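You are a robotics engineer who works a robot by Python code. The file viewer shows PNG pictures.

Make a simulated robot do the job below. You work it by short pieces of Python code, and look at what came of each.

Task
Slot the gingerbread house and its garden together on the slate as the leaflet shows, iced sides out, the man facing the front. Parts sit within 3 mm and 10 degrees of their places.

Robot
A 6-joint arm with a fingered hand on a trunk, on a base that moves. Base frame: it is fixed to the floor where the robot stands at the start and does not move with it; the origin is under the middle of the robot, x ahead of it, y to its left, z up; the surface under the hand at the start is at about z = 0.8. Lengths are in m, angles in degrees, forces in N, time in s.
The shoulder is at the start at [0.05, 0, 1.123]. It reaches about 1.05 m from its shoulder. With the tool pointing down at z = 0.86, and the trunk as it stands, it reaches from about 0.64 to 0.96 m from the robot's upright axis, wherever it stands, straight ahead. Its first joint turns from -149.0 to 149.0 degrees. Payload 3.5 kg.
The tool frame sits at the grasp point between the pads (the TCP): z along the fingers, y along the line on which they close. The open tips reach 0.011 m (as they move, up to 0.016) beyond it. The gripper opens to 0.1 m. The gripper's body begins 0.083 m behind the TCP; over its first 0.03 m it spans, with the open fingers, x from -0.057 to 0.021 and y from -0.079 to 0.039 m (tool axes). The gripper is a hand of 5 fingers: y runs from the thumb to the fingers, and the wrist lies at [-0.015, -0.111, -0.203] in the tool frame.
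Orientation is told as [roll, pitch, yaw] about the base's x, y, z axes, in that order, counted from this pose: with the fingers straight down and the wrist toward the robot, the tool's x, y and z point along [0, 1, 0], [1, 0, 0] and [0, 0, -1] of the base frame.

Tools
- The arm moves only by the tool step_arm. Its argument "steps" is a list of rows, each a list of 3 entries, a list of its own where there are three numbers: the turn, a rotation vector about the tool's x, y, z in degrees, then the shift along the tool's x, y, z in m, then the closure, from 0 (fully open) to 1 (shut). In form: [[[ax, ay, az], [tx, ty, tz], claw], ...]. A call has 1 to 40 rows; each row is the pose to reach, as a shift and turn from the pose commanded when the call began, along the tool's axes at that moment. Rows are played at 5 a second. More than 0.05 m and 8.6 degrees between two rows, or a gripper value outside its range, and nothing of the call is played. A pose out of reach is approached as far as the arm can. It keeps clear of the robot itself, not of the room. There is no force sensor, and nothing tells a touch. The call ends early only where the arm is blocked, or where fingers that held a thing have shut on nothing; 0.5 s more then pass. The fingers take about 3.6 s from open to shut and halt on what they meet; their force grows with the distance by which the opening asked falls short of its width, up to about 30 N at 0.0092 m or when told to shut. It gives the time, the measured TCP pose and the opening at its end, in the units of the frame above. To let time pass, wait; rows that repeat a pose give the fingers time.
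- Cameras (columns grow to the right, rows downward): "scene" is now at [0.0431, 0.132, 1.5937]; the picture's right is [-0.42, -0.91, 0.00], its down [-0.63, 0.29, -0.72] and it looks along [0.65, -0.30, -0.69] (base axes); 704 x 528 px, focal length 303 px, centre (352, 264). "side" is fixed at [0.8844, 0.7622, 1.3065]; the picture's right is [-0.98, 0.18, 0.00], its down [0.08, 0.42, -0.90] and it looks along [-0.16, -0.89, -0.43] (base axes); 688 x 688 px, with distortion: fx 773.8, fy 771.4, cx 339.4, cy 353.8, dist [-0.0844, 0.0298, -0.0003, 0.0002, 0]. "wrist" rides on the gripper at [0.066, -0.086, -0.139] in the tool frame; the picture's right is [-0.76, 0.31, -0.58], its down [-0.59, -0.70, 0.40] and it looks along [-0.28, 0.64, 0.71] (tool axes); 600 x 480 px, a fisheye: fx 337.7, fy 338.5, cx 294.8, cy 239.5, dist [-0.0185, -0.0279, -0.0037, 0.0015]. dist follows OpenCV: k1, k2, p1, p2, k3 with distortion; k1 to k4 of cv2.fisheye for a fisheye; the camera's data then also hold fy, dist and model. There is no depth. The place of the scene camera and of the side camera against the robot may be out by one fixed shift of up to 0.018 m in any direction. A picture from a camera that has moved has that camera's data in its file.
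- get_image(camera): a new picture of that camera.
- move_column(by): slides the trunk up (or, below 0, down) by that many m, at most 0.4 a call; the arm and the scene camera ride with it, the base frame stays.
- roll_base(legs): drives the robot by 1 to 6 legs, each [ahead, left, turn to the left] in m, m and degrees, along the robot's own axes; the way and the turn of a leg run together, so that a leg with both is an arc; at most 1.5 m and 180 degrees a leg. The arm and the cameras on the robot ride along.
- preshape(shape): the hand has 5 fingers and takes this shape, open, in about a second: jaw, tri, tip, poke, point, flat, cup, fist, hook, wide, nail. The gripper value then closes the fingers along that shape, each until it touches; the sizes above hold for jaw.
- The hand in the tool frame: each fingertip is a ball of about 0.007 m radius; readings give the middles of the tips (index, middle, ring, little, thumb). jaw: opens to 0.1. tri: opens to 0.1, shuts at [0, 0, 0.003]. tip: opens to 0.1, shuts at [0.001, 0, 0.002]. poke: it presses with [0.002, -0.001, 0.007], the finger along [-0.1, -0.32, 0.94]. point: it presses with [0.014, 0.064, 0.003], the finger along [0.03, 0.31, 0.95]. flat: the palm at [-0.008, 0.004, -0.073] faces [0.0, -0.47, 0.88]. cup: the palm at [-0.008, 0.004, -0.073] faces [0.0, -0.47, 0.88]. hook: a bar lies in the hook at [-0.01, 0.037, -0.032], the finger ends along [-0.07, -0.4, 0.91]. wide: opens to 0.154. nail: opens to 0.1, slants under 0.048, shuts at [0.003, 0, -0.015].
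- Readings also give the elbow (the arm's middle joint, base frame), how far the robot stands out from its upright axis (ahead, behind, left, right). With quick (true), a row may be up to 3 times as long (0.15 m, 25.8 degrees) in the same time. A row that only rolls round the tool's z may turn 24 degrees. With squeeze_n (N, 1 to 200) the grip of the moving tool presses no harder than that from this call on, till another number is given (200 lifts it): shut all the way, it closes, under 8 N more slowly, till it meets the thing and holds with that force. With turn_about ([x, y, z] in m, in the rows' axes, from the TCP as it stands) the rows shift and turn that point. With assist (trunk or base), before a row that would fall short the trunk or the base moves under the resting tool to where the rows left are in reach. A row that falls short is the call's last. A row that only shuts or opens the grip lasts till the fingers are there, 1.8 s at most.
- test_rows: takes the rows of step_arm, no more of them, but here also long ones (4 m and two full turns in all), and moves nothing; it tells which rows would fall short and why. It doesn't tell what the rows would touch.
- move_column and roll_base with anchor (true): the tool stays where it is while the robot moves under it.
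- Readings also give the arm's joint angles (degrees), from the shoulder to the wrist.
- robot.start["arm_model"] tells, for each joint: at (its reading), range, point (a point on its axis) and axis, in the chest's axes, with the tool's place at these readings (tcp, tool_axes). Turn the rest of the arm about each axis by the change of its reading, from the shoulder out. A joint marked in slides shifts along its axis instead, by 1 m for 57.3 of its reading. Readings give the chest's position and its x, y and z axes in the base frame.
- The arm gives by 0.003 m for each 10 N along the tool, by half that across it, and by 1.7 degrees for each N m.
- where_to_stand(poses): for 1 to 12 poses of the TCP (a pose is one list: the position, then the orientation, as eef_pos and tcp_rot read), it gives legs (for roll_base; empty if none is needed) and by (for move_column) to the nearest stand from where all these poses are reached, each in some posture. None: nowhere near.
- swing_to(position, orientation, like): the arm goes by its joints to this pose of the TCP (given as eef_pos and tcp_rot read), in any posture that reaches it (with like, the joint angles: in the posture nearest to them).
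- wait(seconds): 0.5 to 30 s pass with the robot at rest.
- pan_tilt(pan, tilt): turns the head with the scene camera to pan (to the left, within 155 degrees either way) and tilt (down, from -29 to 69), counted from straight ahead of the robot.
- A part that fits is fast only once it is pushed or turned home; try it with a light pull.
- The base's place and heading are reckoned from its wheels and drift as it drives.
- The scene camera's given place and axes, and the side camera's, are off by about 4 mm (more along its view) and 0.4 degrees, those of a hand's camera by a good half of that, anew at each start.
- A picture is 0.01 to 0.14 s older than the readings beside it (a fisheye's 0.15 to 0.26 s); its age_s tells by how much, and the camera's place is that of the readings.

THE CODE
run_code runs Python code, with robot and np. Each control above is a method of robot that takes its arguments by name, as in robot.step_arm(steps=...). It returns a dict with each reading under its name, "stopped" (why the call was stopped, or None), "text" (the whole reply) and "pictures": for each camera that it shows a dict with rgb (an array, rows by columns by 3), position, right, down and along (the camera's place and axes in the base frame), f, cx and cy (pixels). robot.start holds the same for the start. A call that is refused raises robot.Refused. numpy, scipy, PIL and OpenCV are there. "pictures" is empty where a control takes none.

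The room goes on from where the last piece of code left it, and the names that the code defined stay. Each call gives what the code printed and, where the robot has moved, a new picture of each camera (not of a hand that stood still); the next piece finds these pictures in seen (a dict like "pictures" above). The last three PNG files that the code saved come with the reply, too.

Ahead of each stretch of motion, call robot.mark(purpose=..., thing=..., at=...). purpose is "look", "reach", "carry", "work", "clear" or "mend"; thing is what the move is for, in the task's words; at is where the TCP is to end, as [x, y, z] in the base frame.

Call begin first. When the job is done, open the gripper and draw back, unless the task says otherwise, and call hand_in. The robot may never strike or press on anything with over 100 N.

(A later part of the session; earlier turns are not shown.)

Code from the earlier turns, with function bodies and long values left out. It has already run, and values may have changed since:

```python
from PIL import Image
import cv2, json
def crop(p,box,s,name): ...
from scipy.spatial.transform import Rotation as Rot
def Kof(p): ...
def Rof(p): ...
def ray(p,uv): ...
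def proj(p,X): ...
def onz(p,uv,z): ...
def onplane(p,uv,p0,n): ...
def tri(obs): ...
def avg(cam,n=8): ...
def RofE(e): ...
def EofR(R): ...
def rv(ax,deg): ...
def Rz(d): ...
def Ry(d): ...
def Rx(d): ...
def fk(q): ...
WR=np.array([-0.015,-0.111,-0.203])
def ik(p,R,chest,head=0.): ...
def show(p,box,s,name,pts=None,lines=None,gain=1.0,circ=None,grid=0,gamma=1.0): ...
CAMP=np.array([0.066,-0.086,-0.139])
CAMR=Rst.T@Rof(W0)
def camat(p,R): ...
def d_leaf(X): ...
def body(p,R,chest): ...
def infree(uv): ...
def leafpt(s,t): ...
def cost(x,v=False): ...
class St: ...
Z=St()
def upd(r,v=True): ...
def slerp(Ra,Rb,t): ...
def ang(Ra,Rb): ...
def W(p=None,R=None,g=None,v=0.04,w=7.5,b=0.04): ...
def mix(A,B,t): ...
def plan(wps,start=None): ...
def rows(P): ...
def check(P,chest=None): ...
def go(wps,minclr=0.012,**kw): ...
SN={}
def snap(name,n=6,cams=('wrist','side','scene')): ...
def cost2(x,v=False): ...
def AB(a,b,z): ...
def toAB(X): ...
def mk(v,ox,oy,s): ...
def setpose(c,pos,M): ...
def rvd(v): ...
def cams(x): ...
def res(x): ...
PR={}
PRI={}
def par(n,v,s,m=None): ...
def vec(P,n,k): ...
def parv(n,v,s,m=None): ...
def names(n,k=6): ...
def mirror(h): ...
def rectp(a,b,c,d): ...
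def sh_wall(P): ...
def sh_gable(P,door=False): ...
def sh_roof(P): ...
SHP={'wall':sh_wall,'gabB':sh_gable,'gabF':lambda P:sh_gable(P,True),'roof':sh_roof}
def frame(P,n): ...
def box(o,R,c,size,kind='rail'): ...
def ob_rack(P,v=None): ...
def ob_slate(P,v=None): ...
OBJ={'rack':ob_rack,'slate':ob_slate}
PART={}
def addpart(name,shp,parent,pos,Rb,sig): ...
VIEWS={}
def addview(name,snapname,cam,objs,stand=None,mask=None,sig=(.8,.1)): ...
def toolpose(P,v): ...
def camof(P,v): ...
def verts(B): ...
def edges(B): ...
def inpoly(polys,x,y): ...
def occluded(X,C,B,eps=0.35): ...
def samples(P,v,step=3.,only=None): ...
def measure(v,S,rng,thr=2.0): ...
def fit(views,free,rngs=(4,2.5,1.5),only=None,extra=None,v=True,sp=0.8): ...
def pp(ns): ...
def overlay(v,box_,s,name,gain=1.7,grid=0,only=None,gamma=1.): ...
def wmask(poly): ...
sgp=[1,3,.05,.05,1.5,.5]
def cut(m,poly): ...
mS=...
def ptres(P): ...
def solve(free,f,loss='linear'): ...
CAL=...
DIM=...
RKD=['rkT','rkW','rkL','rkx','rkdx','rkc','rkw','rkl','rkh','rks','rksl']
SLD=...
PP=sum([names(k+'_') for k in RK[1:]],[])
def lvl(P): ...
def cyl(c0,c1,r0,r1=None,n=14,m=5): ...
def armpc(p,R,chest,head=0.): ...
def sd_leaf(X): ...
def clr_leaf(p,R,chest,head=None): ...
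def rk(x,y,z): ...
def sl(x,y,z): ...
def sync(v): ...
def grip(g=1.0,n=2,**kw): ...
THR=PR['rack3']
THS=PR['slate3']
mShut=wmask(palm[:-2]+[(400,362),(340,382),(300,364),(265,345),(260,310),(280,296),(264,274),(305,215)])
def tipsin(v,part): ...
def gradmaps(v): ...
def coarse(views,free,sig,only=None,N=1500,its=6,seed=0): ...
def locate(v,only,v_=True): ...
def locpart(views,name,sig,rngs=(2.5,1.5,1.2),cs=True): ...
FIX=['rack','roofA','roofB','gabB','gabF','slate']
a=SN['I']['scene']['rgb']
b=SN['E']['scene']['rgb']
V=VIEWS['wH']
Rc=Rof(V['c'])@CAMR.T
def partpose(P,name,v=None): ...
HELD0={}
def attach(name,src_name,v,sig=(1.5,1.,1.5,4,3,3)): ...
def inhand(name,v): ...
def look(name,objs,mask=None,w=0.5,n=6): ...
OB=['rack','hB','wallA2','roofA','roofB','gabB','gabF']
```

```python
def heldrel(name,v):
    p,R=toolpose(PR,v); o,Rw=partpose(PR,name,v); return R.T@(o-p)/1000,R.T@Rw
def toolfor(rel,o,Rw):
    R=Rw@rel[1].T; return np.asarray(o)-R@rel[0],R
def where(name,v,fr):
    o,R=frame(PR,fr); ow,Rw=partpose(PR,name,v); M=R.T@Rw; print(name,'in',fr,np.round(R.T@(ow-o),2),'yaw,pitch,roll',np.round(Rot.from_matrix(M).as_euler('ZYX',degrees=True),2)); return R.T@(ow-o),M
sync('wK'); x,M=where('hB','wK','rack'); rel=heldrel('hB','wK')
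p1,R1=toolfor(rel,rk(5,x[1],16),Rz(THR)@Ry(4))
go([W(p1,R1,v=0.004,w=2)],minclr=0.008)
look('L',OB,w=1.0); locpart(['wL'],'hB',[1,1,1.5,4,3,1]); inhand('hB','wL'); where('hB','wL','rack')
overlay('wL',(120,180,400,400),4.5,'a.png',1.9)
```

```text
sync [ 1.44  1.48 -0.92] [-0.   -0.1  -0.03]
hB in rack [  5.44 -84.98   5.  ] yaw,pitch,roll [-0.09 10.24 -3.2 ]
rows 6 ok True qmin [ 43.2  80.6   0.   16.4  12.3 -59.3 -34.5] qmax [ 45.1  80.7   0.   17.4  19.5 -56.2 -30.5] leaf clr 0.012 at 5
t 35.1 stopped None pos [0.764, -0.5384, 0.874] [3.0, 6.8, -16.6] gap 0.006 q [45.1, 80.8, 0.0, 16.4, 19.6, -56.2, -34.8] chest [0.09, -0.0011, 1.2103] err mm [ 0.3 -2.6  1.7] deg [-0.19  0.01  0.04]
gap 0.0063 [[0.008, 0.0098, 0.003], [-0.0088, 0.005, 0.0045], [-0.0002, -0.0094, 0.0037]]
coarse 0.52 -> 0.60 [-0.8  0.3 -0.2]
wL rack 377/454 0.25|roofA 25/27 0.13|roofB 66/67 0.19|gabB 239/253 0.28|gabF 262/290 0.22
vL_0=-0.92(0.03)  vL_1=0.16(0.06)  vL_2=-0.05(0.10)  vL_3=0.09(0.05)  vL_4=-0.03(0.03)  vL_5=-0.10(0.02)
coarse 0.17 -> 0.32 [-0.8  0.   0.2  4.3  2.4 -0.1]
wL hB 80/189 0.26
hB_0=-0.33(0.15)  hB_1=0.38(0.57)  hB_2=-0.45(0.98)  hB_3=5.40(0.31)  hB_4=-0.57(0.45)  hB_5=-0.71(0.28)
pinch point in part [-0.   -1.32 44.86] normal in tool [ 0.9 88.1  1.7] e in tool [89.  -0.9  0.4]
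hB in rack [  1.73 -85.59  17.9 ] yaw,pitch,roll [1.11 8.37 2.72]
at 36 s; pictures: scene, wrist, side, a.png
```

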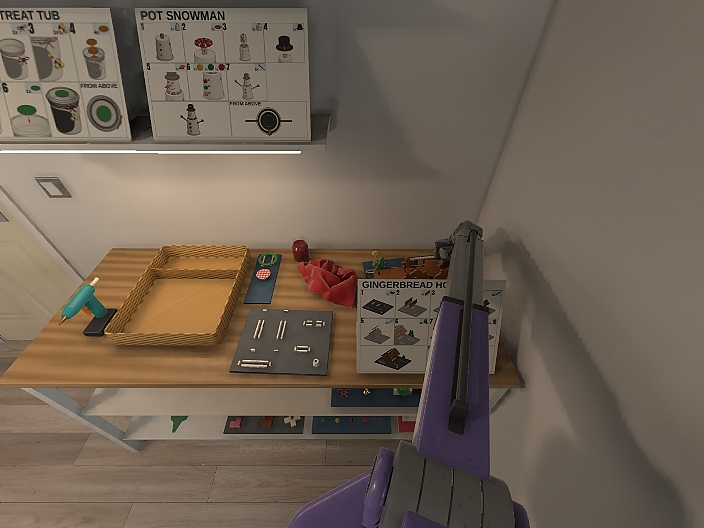

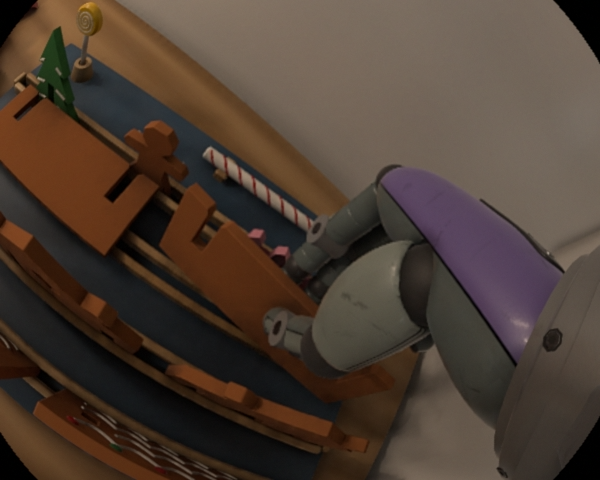

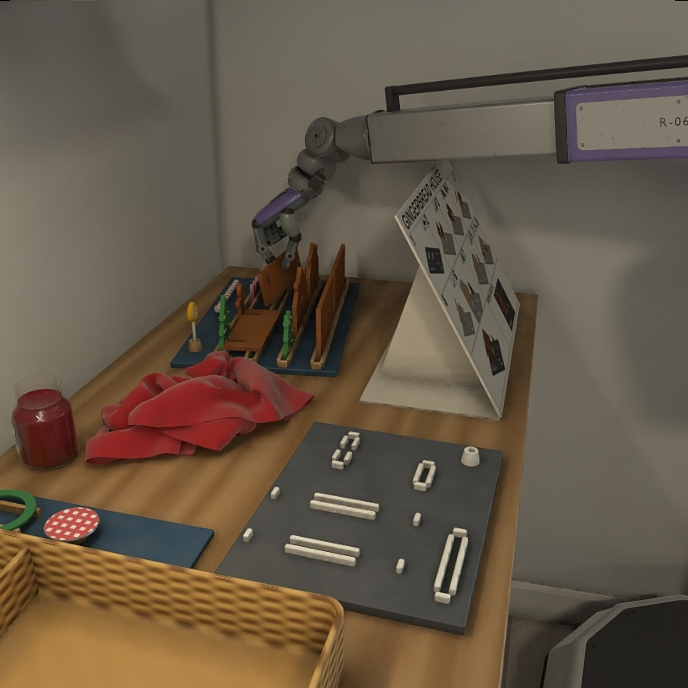

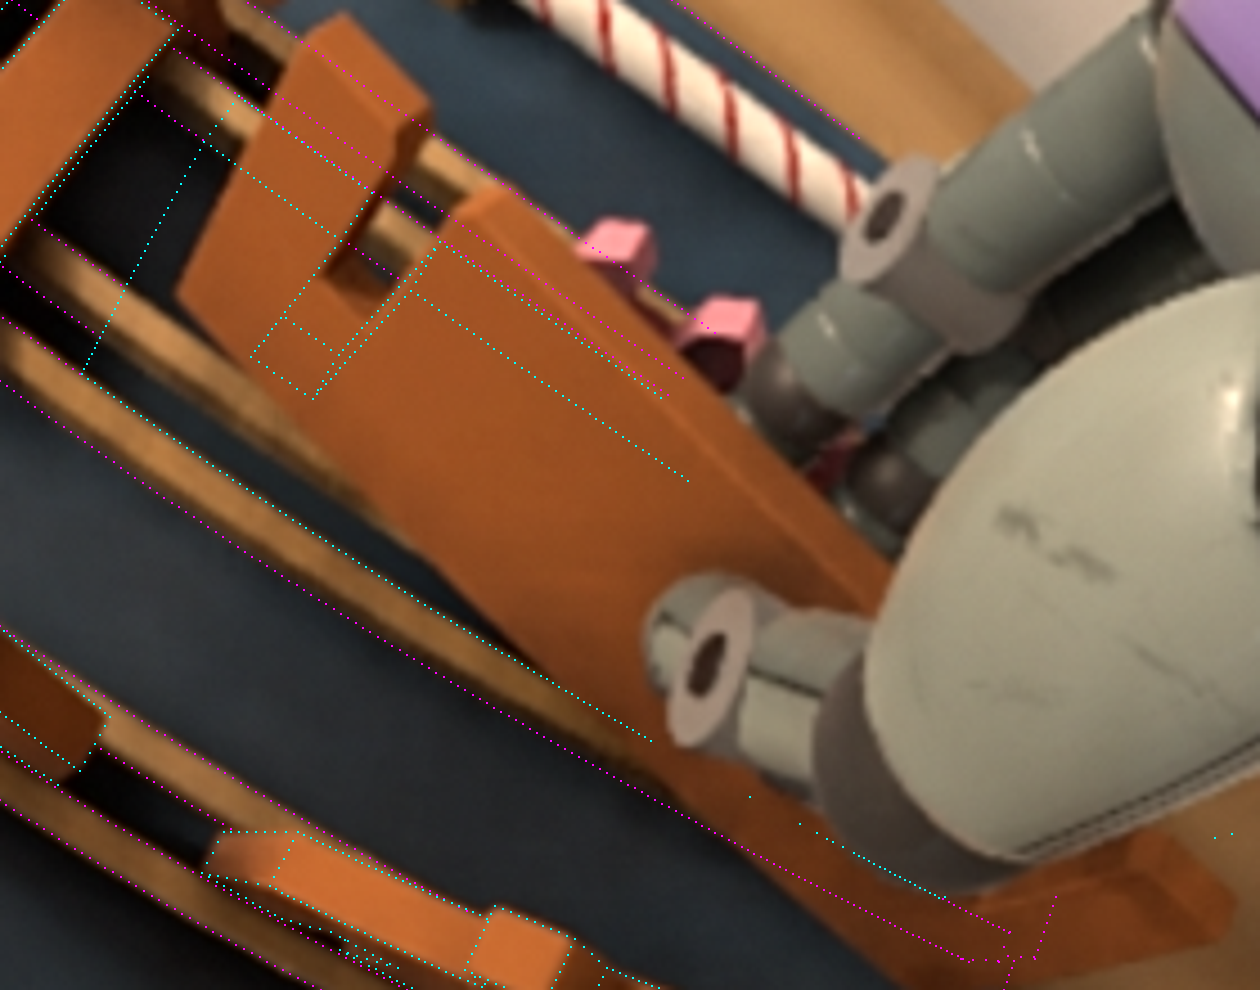

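```python
def ptfit(name,obs,sig=(5,3,5,30,30,30)):
    ns=names(name+'_')
    for n,s in zip(ns,sig): PRI[n]=(PR[n],s)
    def f(P):
        out=[]
        for v,X,uv in obs:
            o,R=partpose(P,name,v); out.append(proj(camof(P,v),(o+R@np.array(X,float))/1000)[0]-uv)
        return np.concatenate(out)
    solve(ns,f); pp(ns)
def px(ox,oy,s): return lambda x,y:np.array([ox+x/s-.5,oy+y/s-.5])
u=px(120,180,4.5)
ptfit('hB',[('wL',(3.5,75,60),u(346,13)),('wL',(-3.5,75,60),u(311,33)),('wL',(-3.5,75,0),u(174,293)),('wL',(-3.5,58.5,31),u(323,270)),('wL',(-3.5,49.5,31),u(365,316)),('wL',(-3.5,-75,0),np.array([329,402.])),('wL',(-3.5,-75,60),u(1225,940)),('wL',(3.5,-75,60),u(1235,903))])
par('ch',1.5,1); par('cd',2.5,2)
def sh_wall(P):
    L,H,c,w,h,k,e=P['wL']/2,P['wH'],P['sc'],P['sw']/2,P['whs'],P['ch'],P['cd']
    return [mirror([(L,0),(L,H),(c+w+k,H),(c+w,H-e),(c+w,h),(c-w,h),(c-w,H-e),(c-w-k,H)])]
SHP['wall']=sh_wall; PRI['t']=(7,.3)
fit(['wL'],names('hB_'),rngs=(3,2,1.5),only=['hB'])
for v in ('wL','wI'): VIEWS[v]['mask']=VIEWS[v]['mask'].copy()
fit(['wL','wI','wG'],names('hB_')+names('wallA2_')+names('wallB2_')+names('wallA_')+['t','wH','sc','sw','whs','ch','cd'],rngs=(2,1.5,1.2),only=['hB','wallA2','wallB2','wallA']); pp(names('hB_')+['t','wH','sc','sw','whs','ch','cd']); pp(names('wallA2_'))
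inhand('hB','wL'); where('hB','wL','rack'); tipsin('wL','hB')
overlay('wL',(140,170,410,410),4.8,'a.png',1.9)
show(SN['L']['side'],(235,200,325,315),10,'b.png',gain=2)
```

```text
rms 1.3476704662829249
hB_0=-0.19(0.34)  hB_1=1.59(0.44)  hB_2=-1.15(0.60)  hB_3=5.85(0.61)  hB_4=-4.00(0.59)  hB_5=15.02(0.51)
wL hB 230/235 0.19
wL hB 224/236 0.19|wallA2 201/264 0.08
wI wallB2 126/134 0.13|wallA2 235/281 0.11
wG wallA 108/124 0.10
hB_0=-0.09(0.10)  hB_1=1.24(0.19)  hB_2=-0.93(0.33)  hB_3=6.49(0.22)  hB_4=-3.69(0.18)  hB_5=14.85(0.15)  t=6.92(0.08)  wH=59.86(0.27)  sc=53.96(0.07)  sw=8.36(0.09)  whs=30.07(0.20)  ch=1.95(0.14)  cd=3.08(0.53)
wallA2_0=-8.79(0.14)  wallA2_1=84.45(0.13)  wallA2_2=13.43(0.51)  wallA2_3=0.17(0.25)  wallA2_4=-0.46(0.59)  wallA2_5=-0.79(0.11)
pinch point in part [-0.83 -1.81 44.33] normal in tool [-14.7  75.2   2.2] e in tool [74.9 14.5  4.4]
hB in rack [  1.84 -87.87  18.29] yaw,pitch,roll [-14.58   9.52  -3.15]
tips in part frame (idx,mid,thumb) [[6.6, 8.4, 45.4], [6.3, -8.9, 42.6], [-9.8, -4.3, 43.1]]
at 36 s; pictures: a.png, b.png
```

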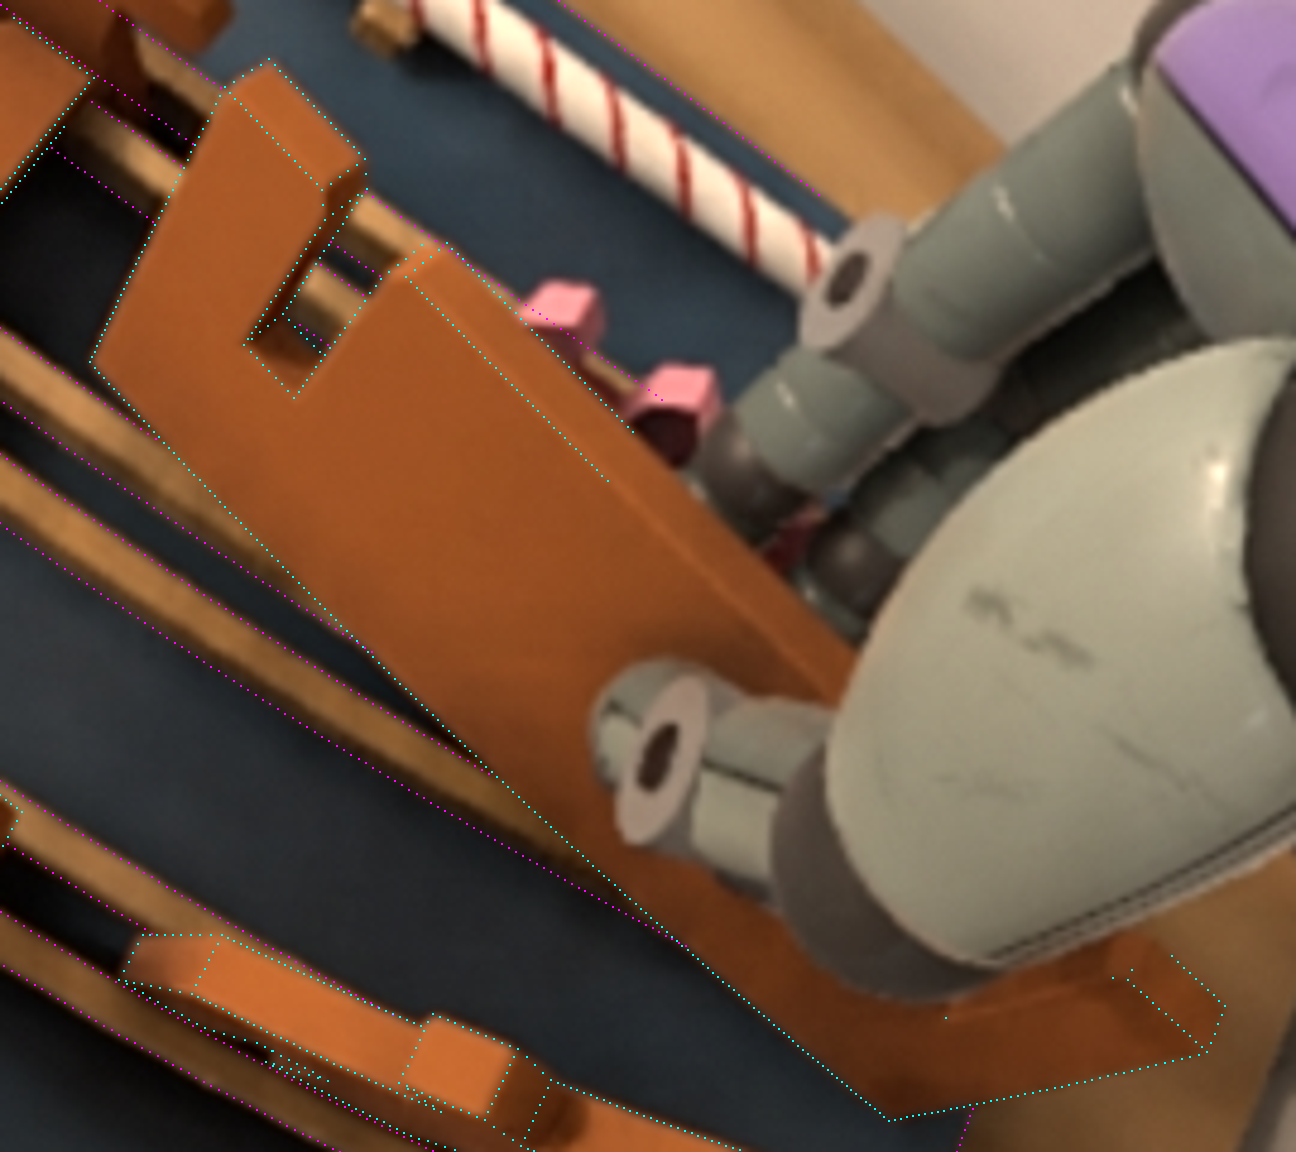

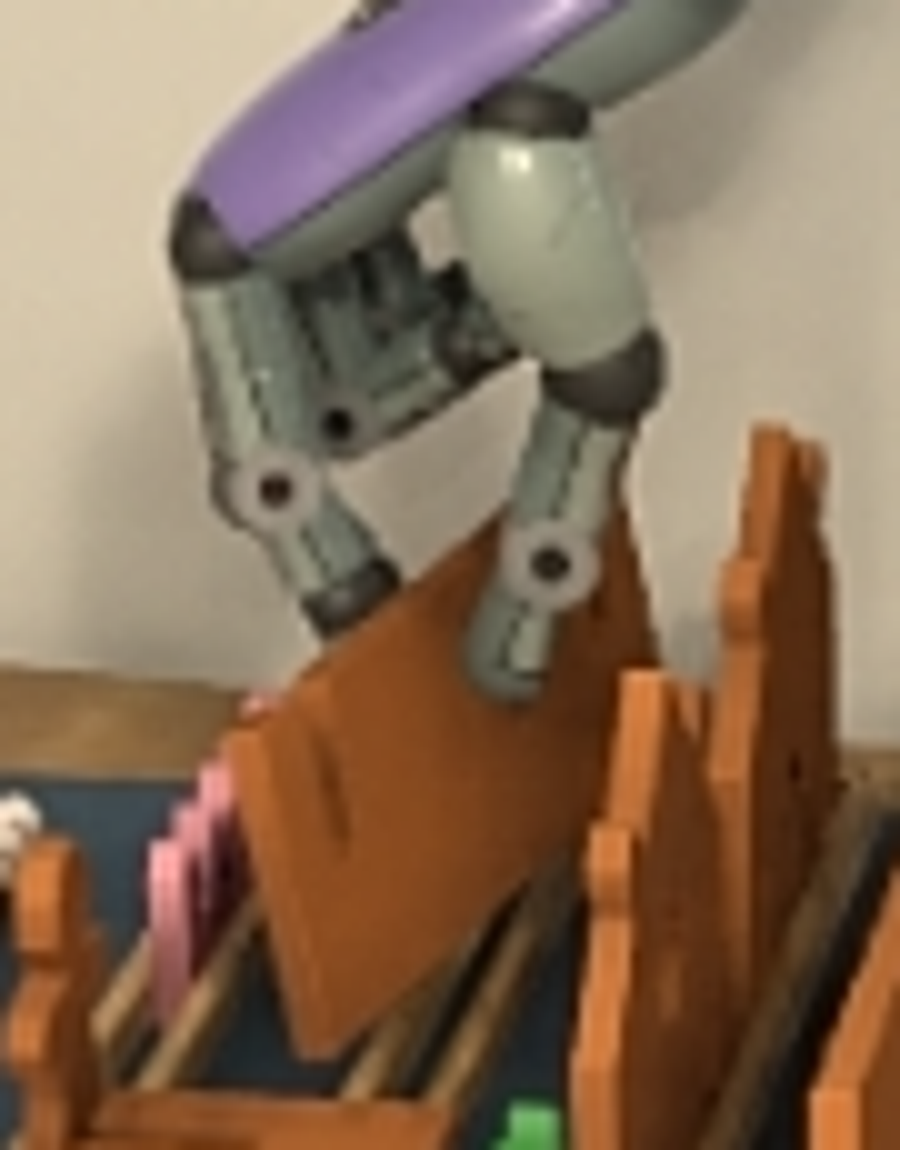

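```python
def relax(name,sig=(2,2,2,5,5,5)):
    for n,s in zip(names(name+'_'),sig): PRI[n]=(PR[n],s)
for k,v in dict(t=7,wH=60,sc=54,sw=8.4,whs=30,ch=2,cd=3,wL=150,rL=150,rc=54,gc=38,hc=38,gw=56,gsw=8.4).items(): par(k,v,.05)
relax('hB'); look('M',OB,w=2.0); locpart(['wM'],'hB',[1,1,1.5,3,3,3]); inhand('hB','wM'); where('hB','wM','rack')
Image.fromarray(np.clip(128+4*(SN['M']['wrist']['rgb']-SN['L']['wrist']['rgb']),0,255).astype(np.uint8)).crop((140,170,440,410)).resize((900,720)).save('a.png')
```

```text
gap 0.0058 [[0.0072, 0.0102, 0.0027], [-0.0093, 0.0064, 0.0044], [-0.0002, -0.0094, 0.0037]]
coarse 0.56 -> 0.63 [-0.8  0.3  0.1]
wM rack 370/406 0.25|roofA 25/27 0.31|roofB 62/67 0.33|gabB 242/254 0.35|gabF 266/292 0.26
vM_0=-0.89(0.04)  vM_1=0.07(0.06)  vM_2=0.00(0.11)  vM_3=0.11(0.05)  vM_4=-0.00(0.03)  vM_5=-0.09(0.02)
coarse 0.52 -> 0.62 [-0.3 -0.   0.5 -1.1  0.2 -1.2]
wM hB 225/234 0.13
hB_0=-0.36(0.08)  hB_1=1.27(0.17)  hB_2=-0.47(0.26)  hB_3=5.63(0.15)  hB_4=-3.58(0.17)  hB_5=13.65(0.13)
pinch point in part [-0.96 -1.58 44.82] normal in tool [-13.4  76.5   1.4] e in tool [76.1 13.3  4.1]
hB in rack [  2.51 -88.16  17.76] yaw,pitch,roll [-13.34   8.74  -2.71]
at 38 s; pictures: scene, wrist, side, a.png
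```

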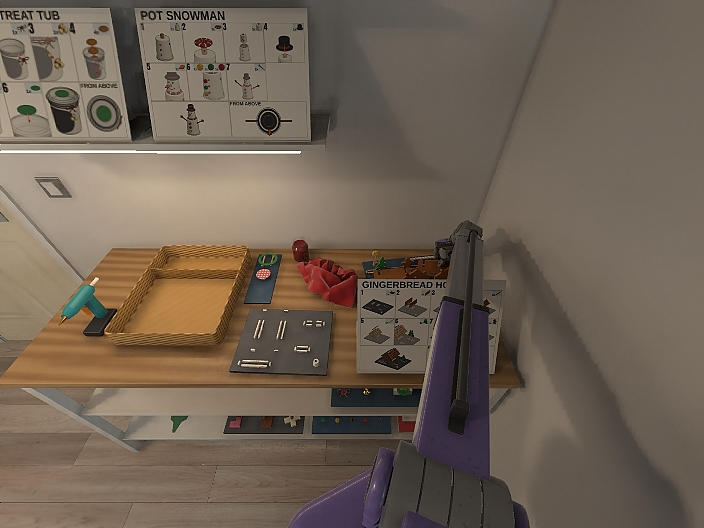

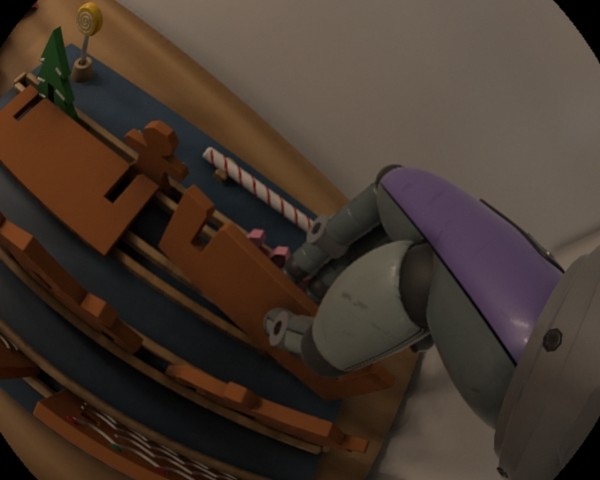

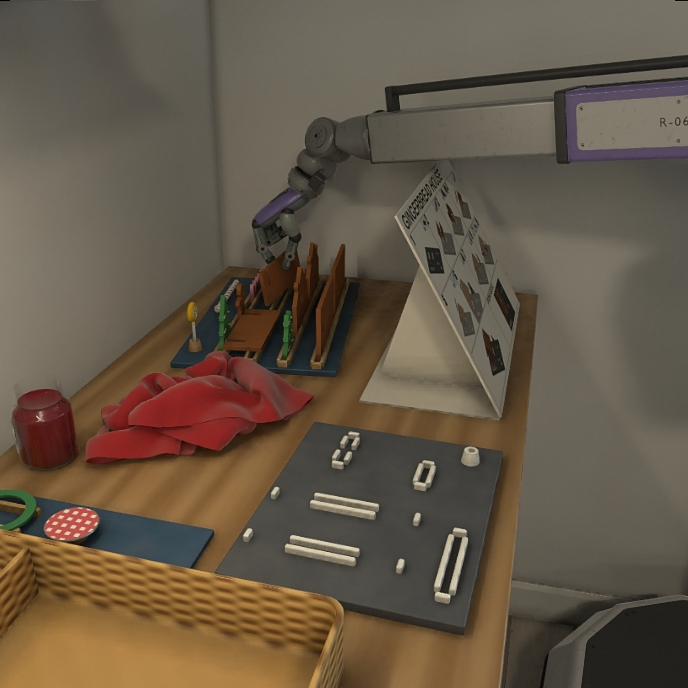

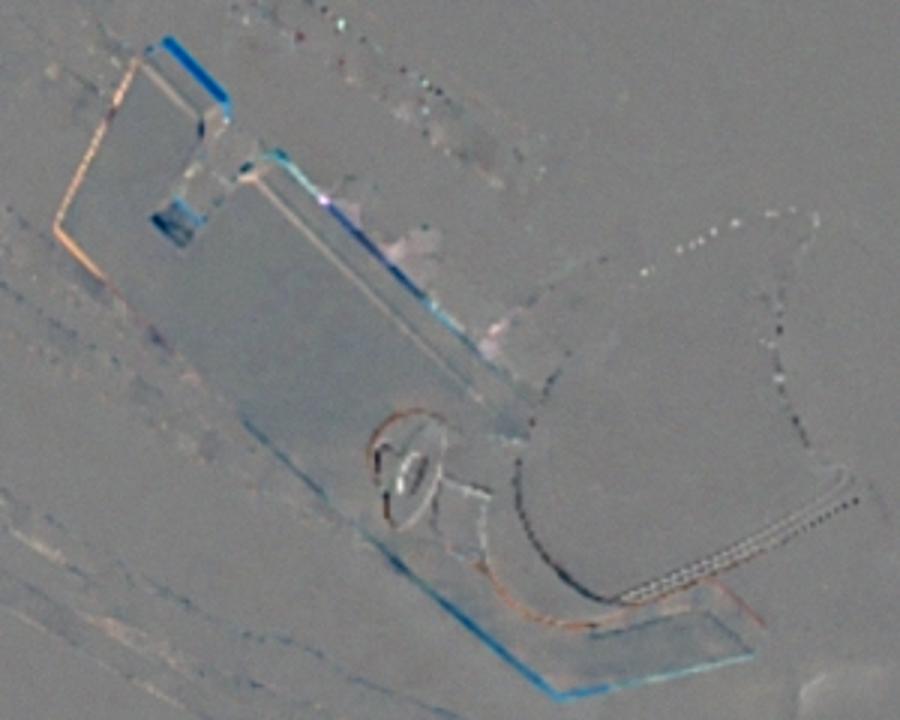

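```python
sync('wM'); rel=heldrel('hB','wM')
RwR=Rz(THS-90)
ph,Rh=toolfor(rel,sl(30,17,20),RwR)
p1,R1=toolfor(rel,rk(5,-80,122),Rz(THR-13))
robot.mark(purpose='carry',thing='side wall',at=(ph-[0,0,0.02]).tolist())
wp=[W(p1,R1,v=0.02,b=0.025),W(AB(0.80,0.27,0.985),slerp(R1,Rh,0.6),v=0.032,w=6,b=0.1),W(ph+[0,0,0.04],Rh,v=0.03,w=6,b=0.03),W(ph,v=0.012)]
go(wp,minclr=0.008)
relax('hB'); look('N',['slate','hB']); locpart(['wN'],'hB',[1,1,1.5,3,3,3]); inhand('hB','wN'); where('hB','wN','slate')
def smask(name,base=None):
    d=SN[name]; m=(mS if base is None else base).copy(); c=camof(PR,'s0'); p,R=toolpose(PR,'w'+name); p=p/1000; t=np.array(d['r']['fingertips'])
    caps=[(t[0],(.01,.03,-.035),.011),(t[1],(-.012,.035,-.035),.011),((.01,.03,-.035),(.008,.02,-.08),.013),((-.012,.035,-.035),(-.012,.025,-.08),.013),(t[4],t[4]+[0,-.01,-.017],.012),(t[4]+[0,-.01,-.017],(0,-.035,-.045),.014),((0,-.035,-.045),(0,-.025,-.085),.02),((-.03,.02,-.045),t[2],.014),((-.045,.02,-.055),t[3],.014),((-.015,0.005,-.085),(-.015,-.06,-.13),.043),((-.015,-.06,-.13),WR,.05),(CAMP,CAMP+[-.03,0,-.01],.03)]
    caps=[(p+R@np.array(a),p+R@np.array(b),r) for a,b,r in caps]+[(p+R@WR,np.array(d['r']['chest position'])+[.05,0,0],.06)]
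    for a,b,r in caps:
        for X in np.linspace(a,b,12):
            uv=proj(c,X)[0]
            if np.abs(uv).max()<1500: cv2.circle(m,(int(uv[0]),int(uv[1])),int(r*c['f']/((X-c['position'])@c['along']))+1,0,-1)
    return m
addview('sN','N','side',['slate','hB'],None,smask('N'))
overlay('wN',(0,100,440,480),3.1,'a.png',1.2); overlay('sN',(240,380,440,580),6,'b.png',1.4)
```

```text
sync [-0.53 -1.69  0.89] [-0.14 -0.03  0.05]
rows 31 ok True qmin [ -19.6   78.4    0.     6.9  -39.6 -100.   -36.6] qmax [ 45.9  87.1   0.   16.3  24.7 -47.5 125.5] leaf clr 0.015 at 0
t 45.4 stopped None pos [0.7634, 0.0967, 0.8792] [3.3, -2.1, -103.5] gap 0.0057 q [-19.4, 78.7, 0.0, 11.1, -34.1, -98.2, 124.9] chest [0.0899, 0.0, 1.2093] err mm [ 1.3 -1.1  1.2] deg [0.33 0.3  0.12]
gap 0.0057 [[0.0072, 0.0102, 0.0027], [-0.0093, 0.0064, 0.0044], [-0.0002, -0.0094, 0.0037]]
coarse 0.55 -> 0.84 [ 2.1  1.  -0.1]
wN slate 570/582 0.30
vN_0=2.16(0.17)  vN_1=1.29(0.12)  vN_2=0.15(0.17)  vN_3=-0.08(0.07)  vN_4=-0.01(0.10)  vN_5=-0.04(0.04)
coarse 0.69 -> 0.73 [-0.1  0.2  0.5  0.4 -0.3 -0.3]
wN hB 227/231 0.15
hB_0=-0.54(0.08)  hB_1=1.43(0.17)  hB_2=-0.22(0.26)  hB_3=5.60(0.14)  hB_4=-3.85(0.18)  hB_5=13.09(0.13)
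pinch point in part [-1.15 -1.44 45.07] normal in tool [-12.9  77.1   1.4] e in tool [76.5 12.7  4.4]
hB in slate [32.2  18.79 20.84] yaw,pitch,roll [-89.29   0.07  -0.64]
at 46 s; pictures: scene, wrist, side, a.png, b.png
```

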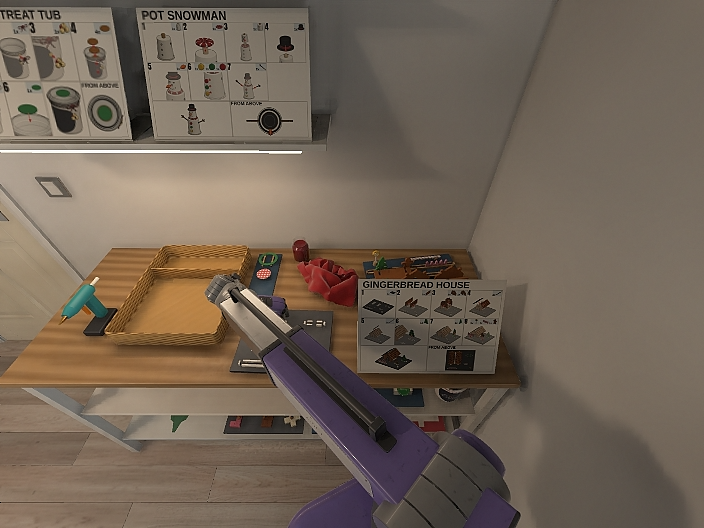

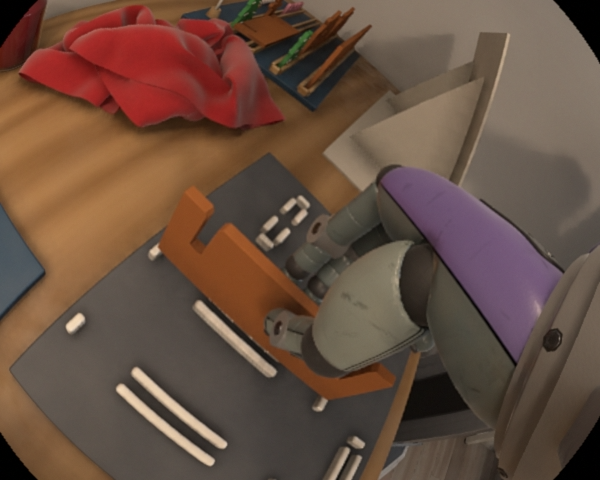

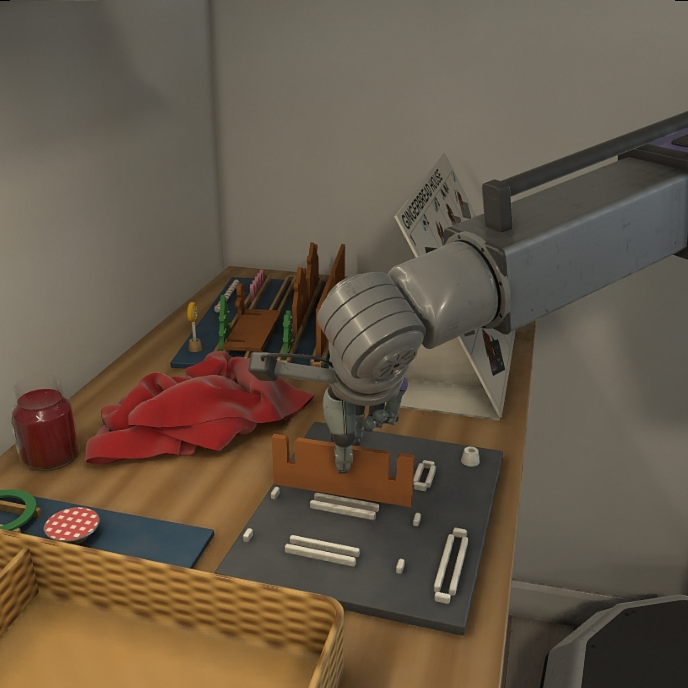

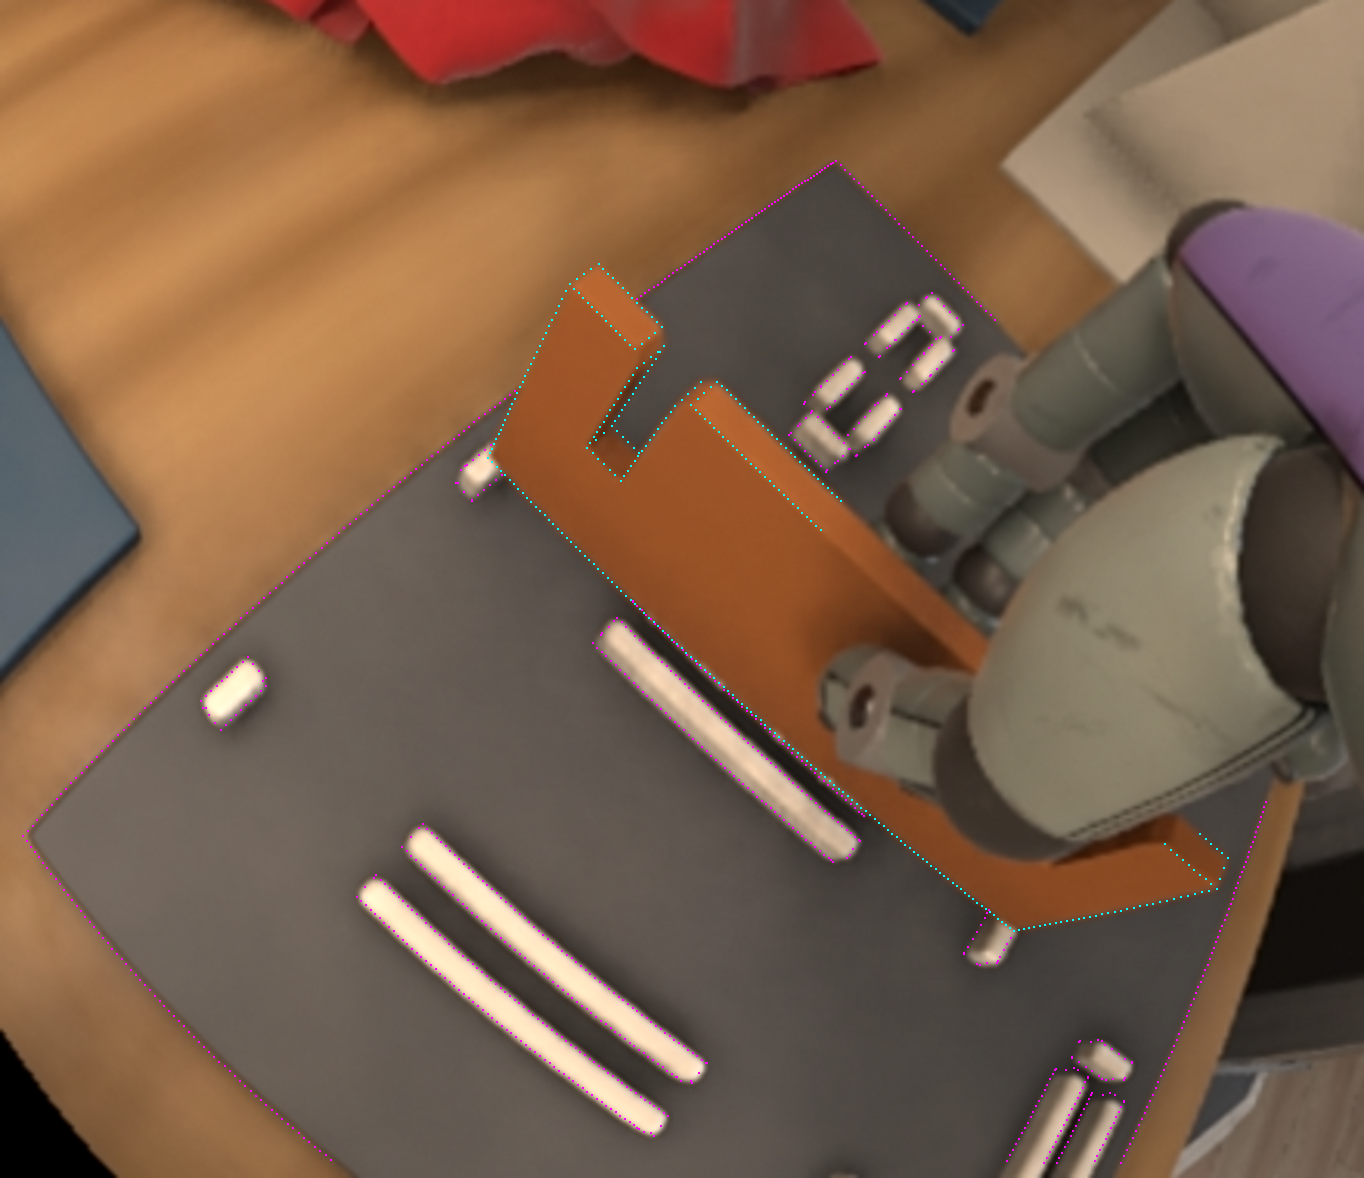

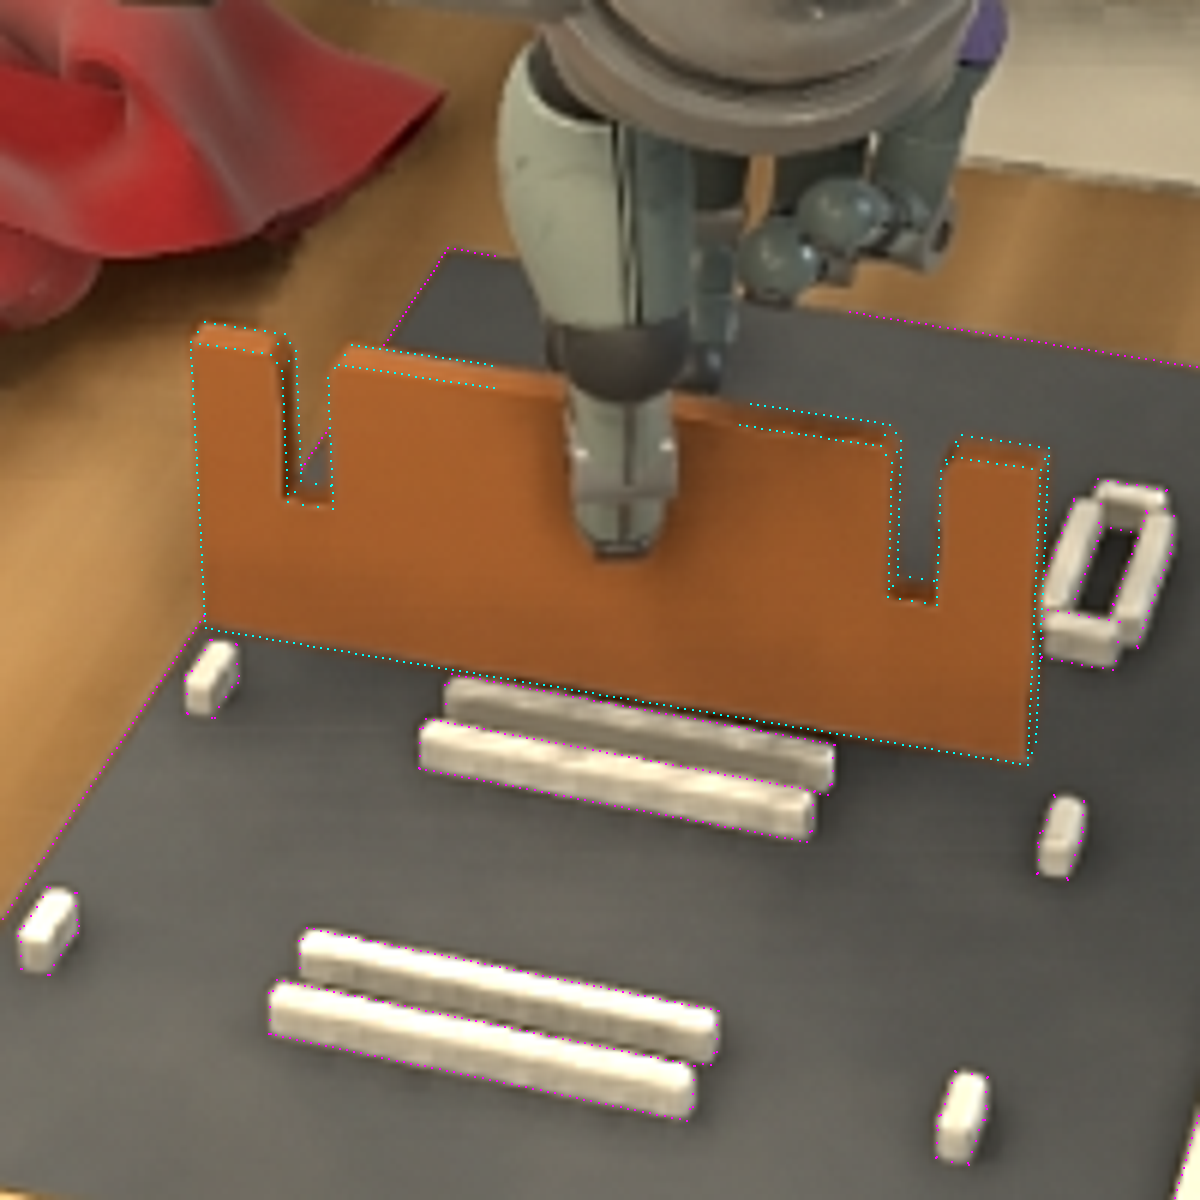

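```python
for k in ('wG','wJ','wK','wL','sH'): VIEWS.pop(k,None)
addpart('wallA','wall','rack',(5,85,0),np.eye(3),sgp)
for k,v in dict(slW=240,slL=300,slT=10,rkT=8,hx=30,hy=55,fx=-95,fy=75,mx=-40,my=-65,tx=60,ty=-90).items(): par(k,v,.1)
PRI['ih']=(8,1)
GV=['w0','w1','wA','wC','wD','wE','s0','cE','wF','wI','wM','wN','sN']
for k in '01ACDEF':
    for n in names('v'+k+'_',3): PRI[n]=(0,1.2)
for k in 'IMN':
    for n in names('v'+k+'_',3): PRI[n]=(0,1.2)
VIEWS['wM']['objs']=[o for o in OB if o!='hB']; VIEWS['wM']['mask']=cut(mShut,[(155,245),(195,180),(300,270),(400,380),(330,410)])
GF=CAL+sum([names('v'+k+'_') for k in 'FIMN'],[])+DIM+RKD+SLD+PP+names('hB_')+names('wallA2_')+names('wallB2_')
fit(GV,GF,rngs=(2,1.5,1.2),extra=lvl); pp(CAL[:34]); pp(DIM); pp(SLD); pp(RKD); pp(names('wallA2_'))
for k in '01ACDEFIMN': print(k,np.round(vec(PR,'v'+k+'_',6),2))
where('hB','wN','slate')
```

```text
w0 slate 247/266 0.17
w1 slate 327/337 0.22|rack 178/206 0.27|wallA 31/40 0.23|wallB 21/32 0.24|roofA 41/41 0.14|gabB 30/34 0.14|gabF 12/15 0.20
wA rack 82/95 0.23|wallB 34/36 0.33|roofA 72/75 0.08|roofB 77/80 0.12|gabB 79/91 0.19|gabF 69/77 0.14
wC rack 659/739 0.23|wallA 68/71 0.10|wallB 143/148 0.19|roofA 57/61 0.27|roofB 189/199 0.32|gabB 153/166 0.22|gabF 142/160 0.25
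wD rack 636/762 0.31|wallA 69/76 0.25|wallB 112/121 0.30|roofA 110/116 0.13|roofB 132/140 0.13|gabB 124/141 0.19|gabF 121/140 0.30
wE rack 617/677 0.21|wallA 115/121 0.15|wallB 87/92 0.13|roofA 78/78 0.15|gabB 183/208 0.19|gabF 104/119 0.19
s0 rack 472/488 0.18|wallA 73/79 0.14|wallB 50/57 0.11|roofA 79/81 0.16|roofB 50/53 0.14|gabB 87/92 0.16|gabF 71/77 0.23|slate 711/712 0.12
cE slate 267/275 0.17
wF rack 574/605 0.19|wallA 105/121 0.78|wallB 102/110 0.13|roofA 62/70 0.10|gabB 152/156 0.12|gabF 50/50 0.15
wI rack 382/414 0.22|wallB2 125/134 0.13|wallA2 229/281 0.11|roofA 26/27 0.28|roofB 56/61 0.10|gabB 242/261 0.28|gabF 273/304 0.28
wM rack 360/397 0.21|wallA2 204/264 0.08|roofA 25/26 0.14|roofB 63/68 0.19|gabB 241/254 0.27|gabF 263/292 0.21
wN slate 579/584 0.15|hB 228/234 0.18
sN slate 613/614 0.14|hB 206/210 0.25
side0=-0.66(1.63)  side1=-5.61(1.46)  side2=7.86(1.66)  side3=-0.03(0.03)  side4=-0.12(0.08)  side5=-0.29(0.05)  scene0=-4.47(3.86)  scene1=-5.06(5.29)  scene2=13.96(4.61)  scene3=-0.01(0.27)  scene4=-0.08(0.28)  scene5=-0.18(0.19)  he0=0.33(0.73)  he1=0.50(0.71)  he2=0.50(1.35)  he3=-0.17(0.08)  he4=0.04(0.09)  he5=0.04(0.07)  stand0_0=1.80(0.88)  stand0_1=-1.10(1.05)  stand0_2=0.00(0.06)  wi0=0.01(0.10)  wi1=-0.12(0.49)  wi2=0.34(0.35)  wi3=-0.06(0.07)  sf=-0.17(0.17)  rack0=780.39(0.79)  rack1=-449.06(0.79)  rack2=808.56(1.38)  rack3=-16.64(0.08)  slate0=727.67(0.86)  slate1=94.70(0.84)  slate2=810.62(1.41)  slate3=-26.88(0.08)
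t=6.90(0.02)  wL=150.00(0.05)  wH=60.00(0.05)  sc=54.02(0.04)  sw=8.40(0.04)  whs=30.01(0.05)  gw=56.00(0.05)  gh=51.91(0.28)  ga=99.46(0.21)  gc=38.00(0.05)  gsw=8.40(0.05)  ghs=31.06(0.92)  td=39.92(0.10)  tw=8.20(0.12)  th=12.13(0.13)  ww=8.82(0.62)  w0=42.09(1.03)  w1=62.33(0.96)  rL=149.98(0.05)  rH=84.18(0.23)  rc=54.00(0.05)  hw=9.32(0.29)  hd=36.69(0.43)  hh=10.83(0.69)
slT=10.04(0.09)  slW=239.95(0.09)  slL=300.03(0.09)  iw=5.69(0.11)  ih=8.69(0.16)  ic=7.07(0.05)  hy=54.96(0.08)  hx=30.02(0.08)  hc=38.00(0.04)  il=71.57(0.35)  hs=78.82(0.15)  isl=13.46(0.33)  fx=-95.05(0.08)  fy=74.99(0.09)  fl=79.59(0.95)  fs=48.64(0.27)  mx=-40.00(0.09)  my=-65.01(0.10)  ml=34.75(1.76)  ms=22.96(0.46)  tx=60.03(0.09)  ty=-90.02(0.10)  ts=33.77(0.39)  tc=16.61(0.53)  tl=17.89(1.02)
rkT=8.02(0.10)  rkW=249.39(0.24)  rkL=379.64(0.30)  rkx=-95.05(0.13)  rkdx=50.12(0.06)  rkc=7.17(0.03)  rkw=5.76(0.08)  rkl=359.86(0.40)  rkh=10.38(0.24)  rks=183.86(0.19)  rksl=13.35(0.36)
wallA2_0=-8.88(0.17)  wallA2_1=84.34(0.18)  wallA2_2=13.40(0.53)  wallA2_3=0.29(0.18)  wallA2_4=-0.25(0.38)  wallA2_5=-0.74(0.08)
0 [-0.16  0.85 -0.28  0.01 -0.01  0.  ]
1 [-0.21 -1.24 -0.51 -0.01 -0.04  0.01]
A [-0.05  0.5  -0.69  0.04 -0.02 -0.06]
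C [ 1.06 -0.5  -2.41 -0.04  0.02  0.01]
D [-1.35 -0.96  2.59  0.01  0.06 -0.01]
E [ 0.67  0.38 -0.2   0.   -0.01  0.01]
F [ 0.86  0.31  1.16 -0.02 -0.    0.06]
I [-0.97  0.45 -0.5   0.08  0.1   0.08]
M [-0.23 -0.21  0.23  0.05 -0.04 -0.09]
N [ 0.41  0.54  0.39 -0.    0.02 -0.07]
hB in slate [32.4  18.87 21.16] yaw,pitch,roll [-89.11  -0.13  -0.46]
at 46 s; pictures: none, as the robot has not moved
```

```python
THR=PR['rack3']; THS=PR['slate3']
def look2(name,objs,held,mask=None,w=0.5,sig=(.7,.7,1,2,2,2),side=True):
    relax(held); look(name,objs,mask,w); locpart(['w'+name],held,sig); vs=['w'+name]
    if side: addview('s'+name,name,'side',objs,None,smask(name)); vs.append('s'+name)
    fit(vs,names('v'+name+'_')+names(held+'_'),rngs=(1.5,1.2)); inhand(held,'w'+name); x=where(held,'w'+name,'slate' if 'slate' in objs else 'rack'); sync('w'+name); return x,heldrel(held,'w'+name)
sync('wN'); rel=heldrel('hB','wN')
go([W(*toolfor(rel,sl(30,17,11.5),Rz(THS-90)),v=0.004)])
(x,M),rel=look2('O',['slate','hB'],'hB')
```

```text
sync [ 1.65 -0.33  1.35] [0.39 0.31 0.11]
rows 5 ok True qmin [-19.3  77.8   0.   11.2 -34.  -98.3 124.9] qmax [-19.3  78.6   0.   11.3 -33.9 -97.9 126.4] leaf clr 0.227 at 4
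t 47.1 stopped None pos [0.761, 0.0983, 0.8701] [4.4, -2.0, -104.6] gap 0.0057 q [-19.6, 77.8, 0.0, 11.1, -34.1, -97.5, 126.9] chest [0.0899, 0.0, 1.2093] err mm [0.6 1.3 0.4] deg [-0.15 -0.63 -0.17]
gap 0.0057 [[0.0072, 0.0102, 0.0027], [-0.0093, 0.0064, 0.0044], [-0.0002, -0.0094, 0.0037]]
coarse 0.75 -> 0.85 [ 1.4  0.5 -0.4]
wO slate 568/570 0.14
vO_0=1.46(0.14)  vO_1=0.65(0.09)  vO_2=-0.21(0.14)  vO_3=-0.01(0.06)  vO_4=0.08(0.09)  vO_5=-0.11(0.04)
coarse 0.73 -> 0.74 [ 0.1  0.1  0.3  0.7 -0.   0.2]
wO hB 229/231 0.17
hB_0=-0.02(0.08)  hB_1=0.36(0.16)  hB_2=-0.42(0.24)  hB_3=5.42(0.15)  hB_4=-3.87(0.16)  hB_5=12.98(0.12)
wO slate 568/570 0.14|hB 231/234 0.23
sO slate 583/583 0.14|hB 206/207 0.19
pinch point in part [ 0.29 -1.65 44.35] normal in tool [-12.5  77.4   0.8] e in tool [76.9 12.4  4.2]
hB in slate [31.39 18.37 11.83] yaw,pitch,roll [-90.1   -0.19   0.43]
sync [1.59 0.87 0.12] [-0.09 -0.5  -0.12]
at 48 s; pictures: scene, wrist, side
```

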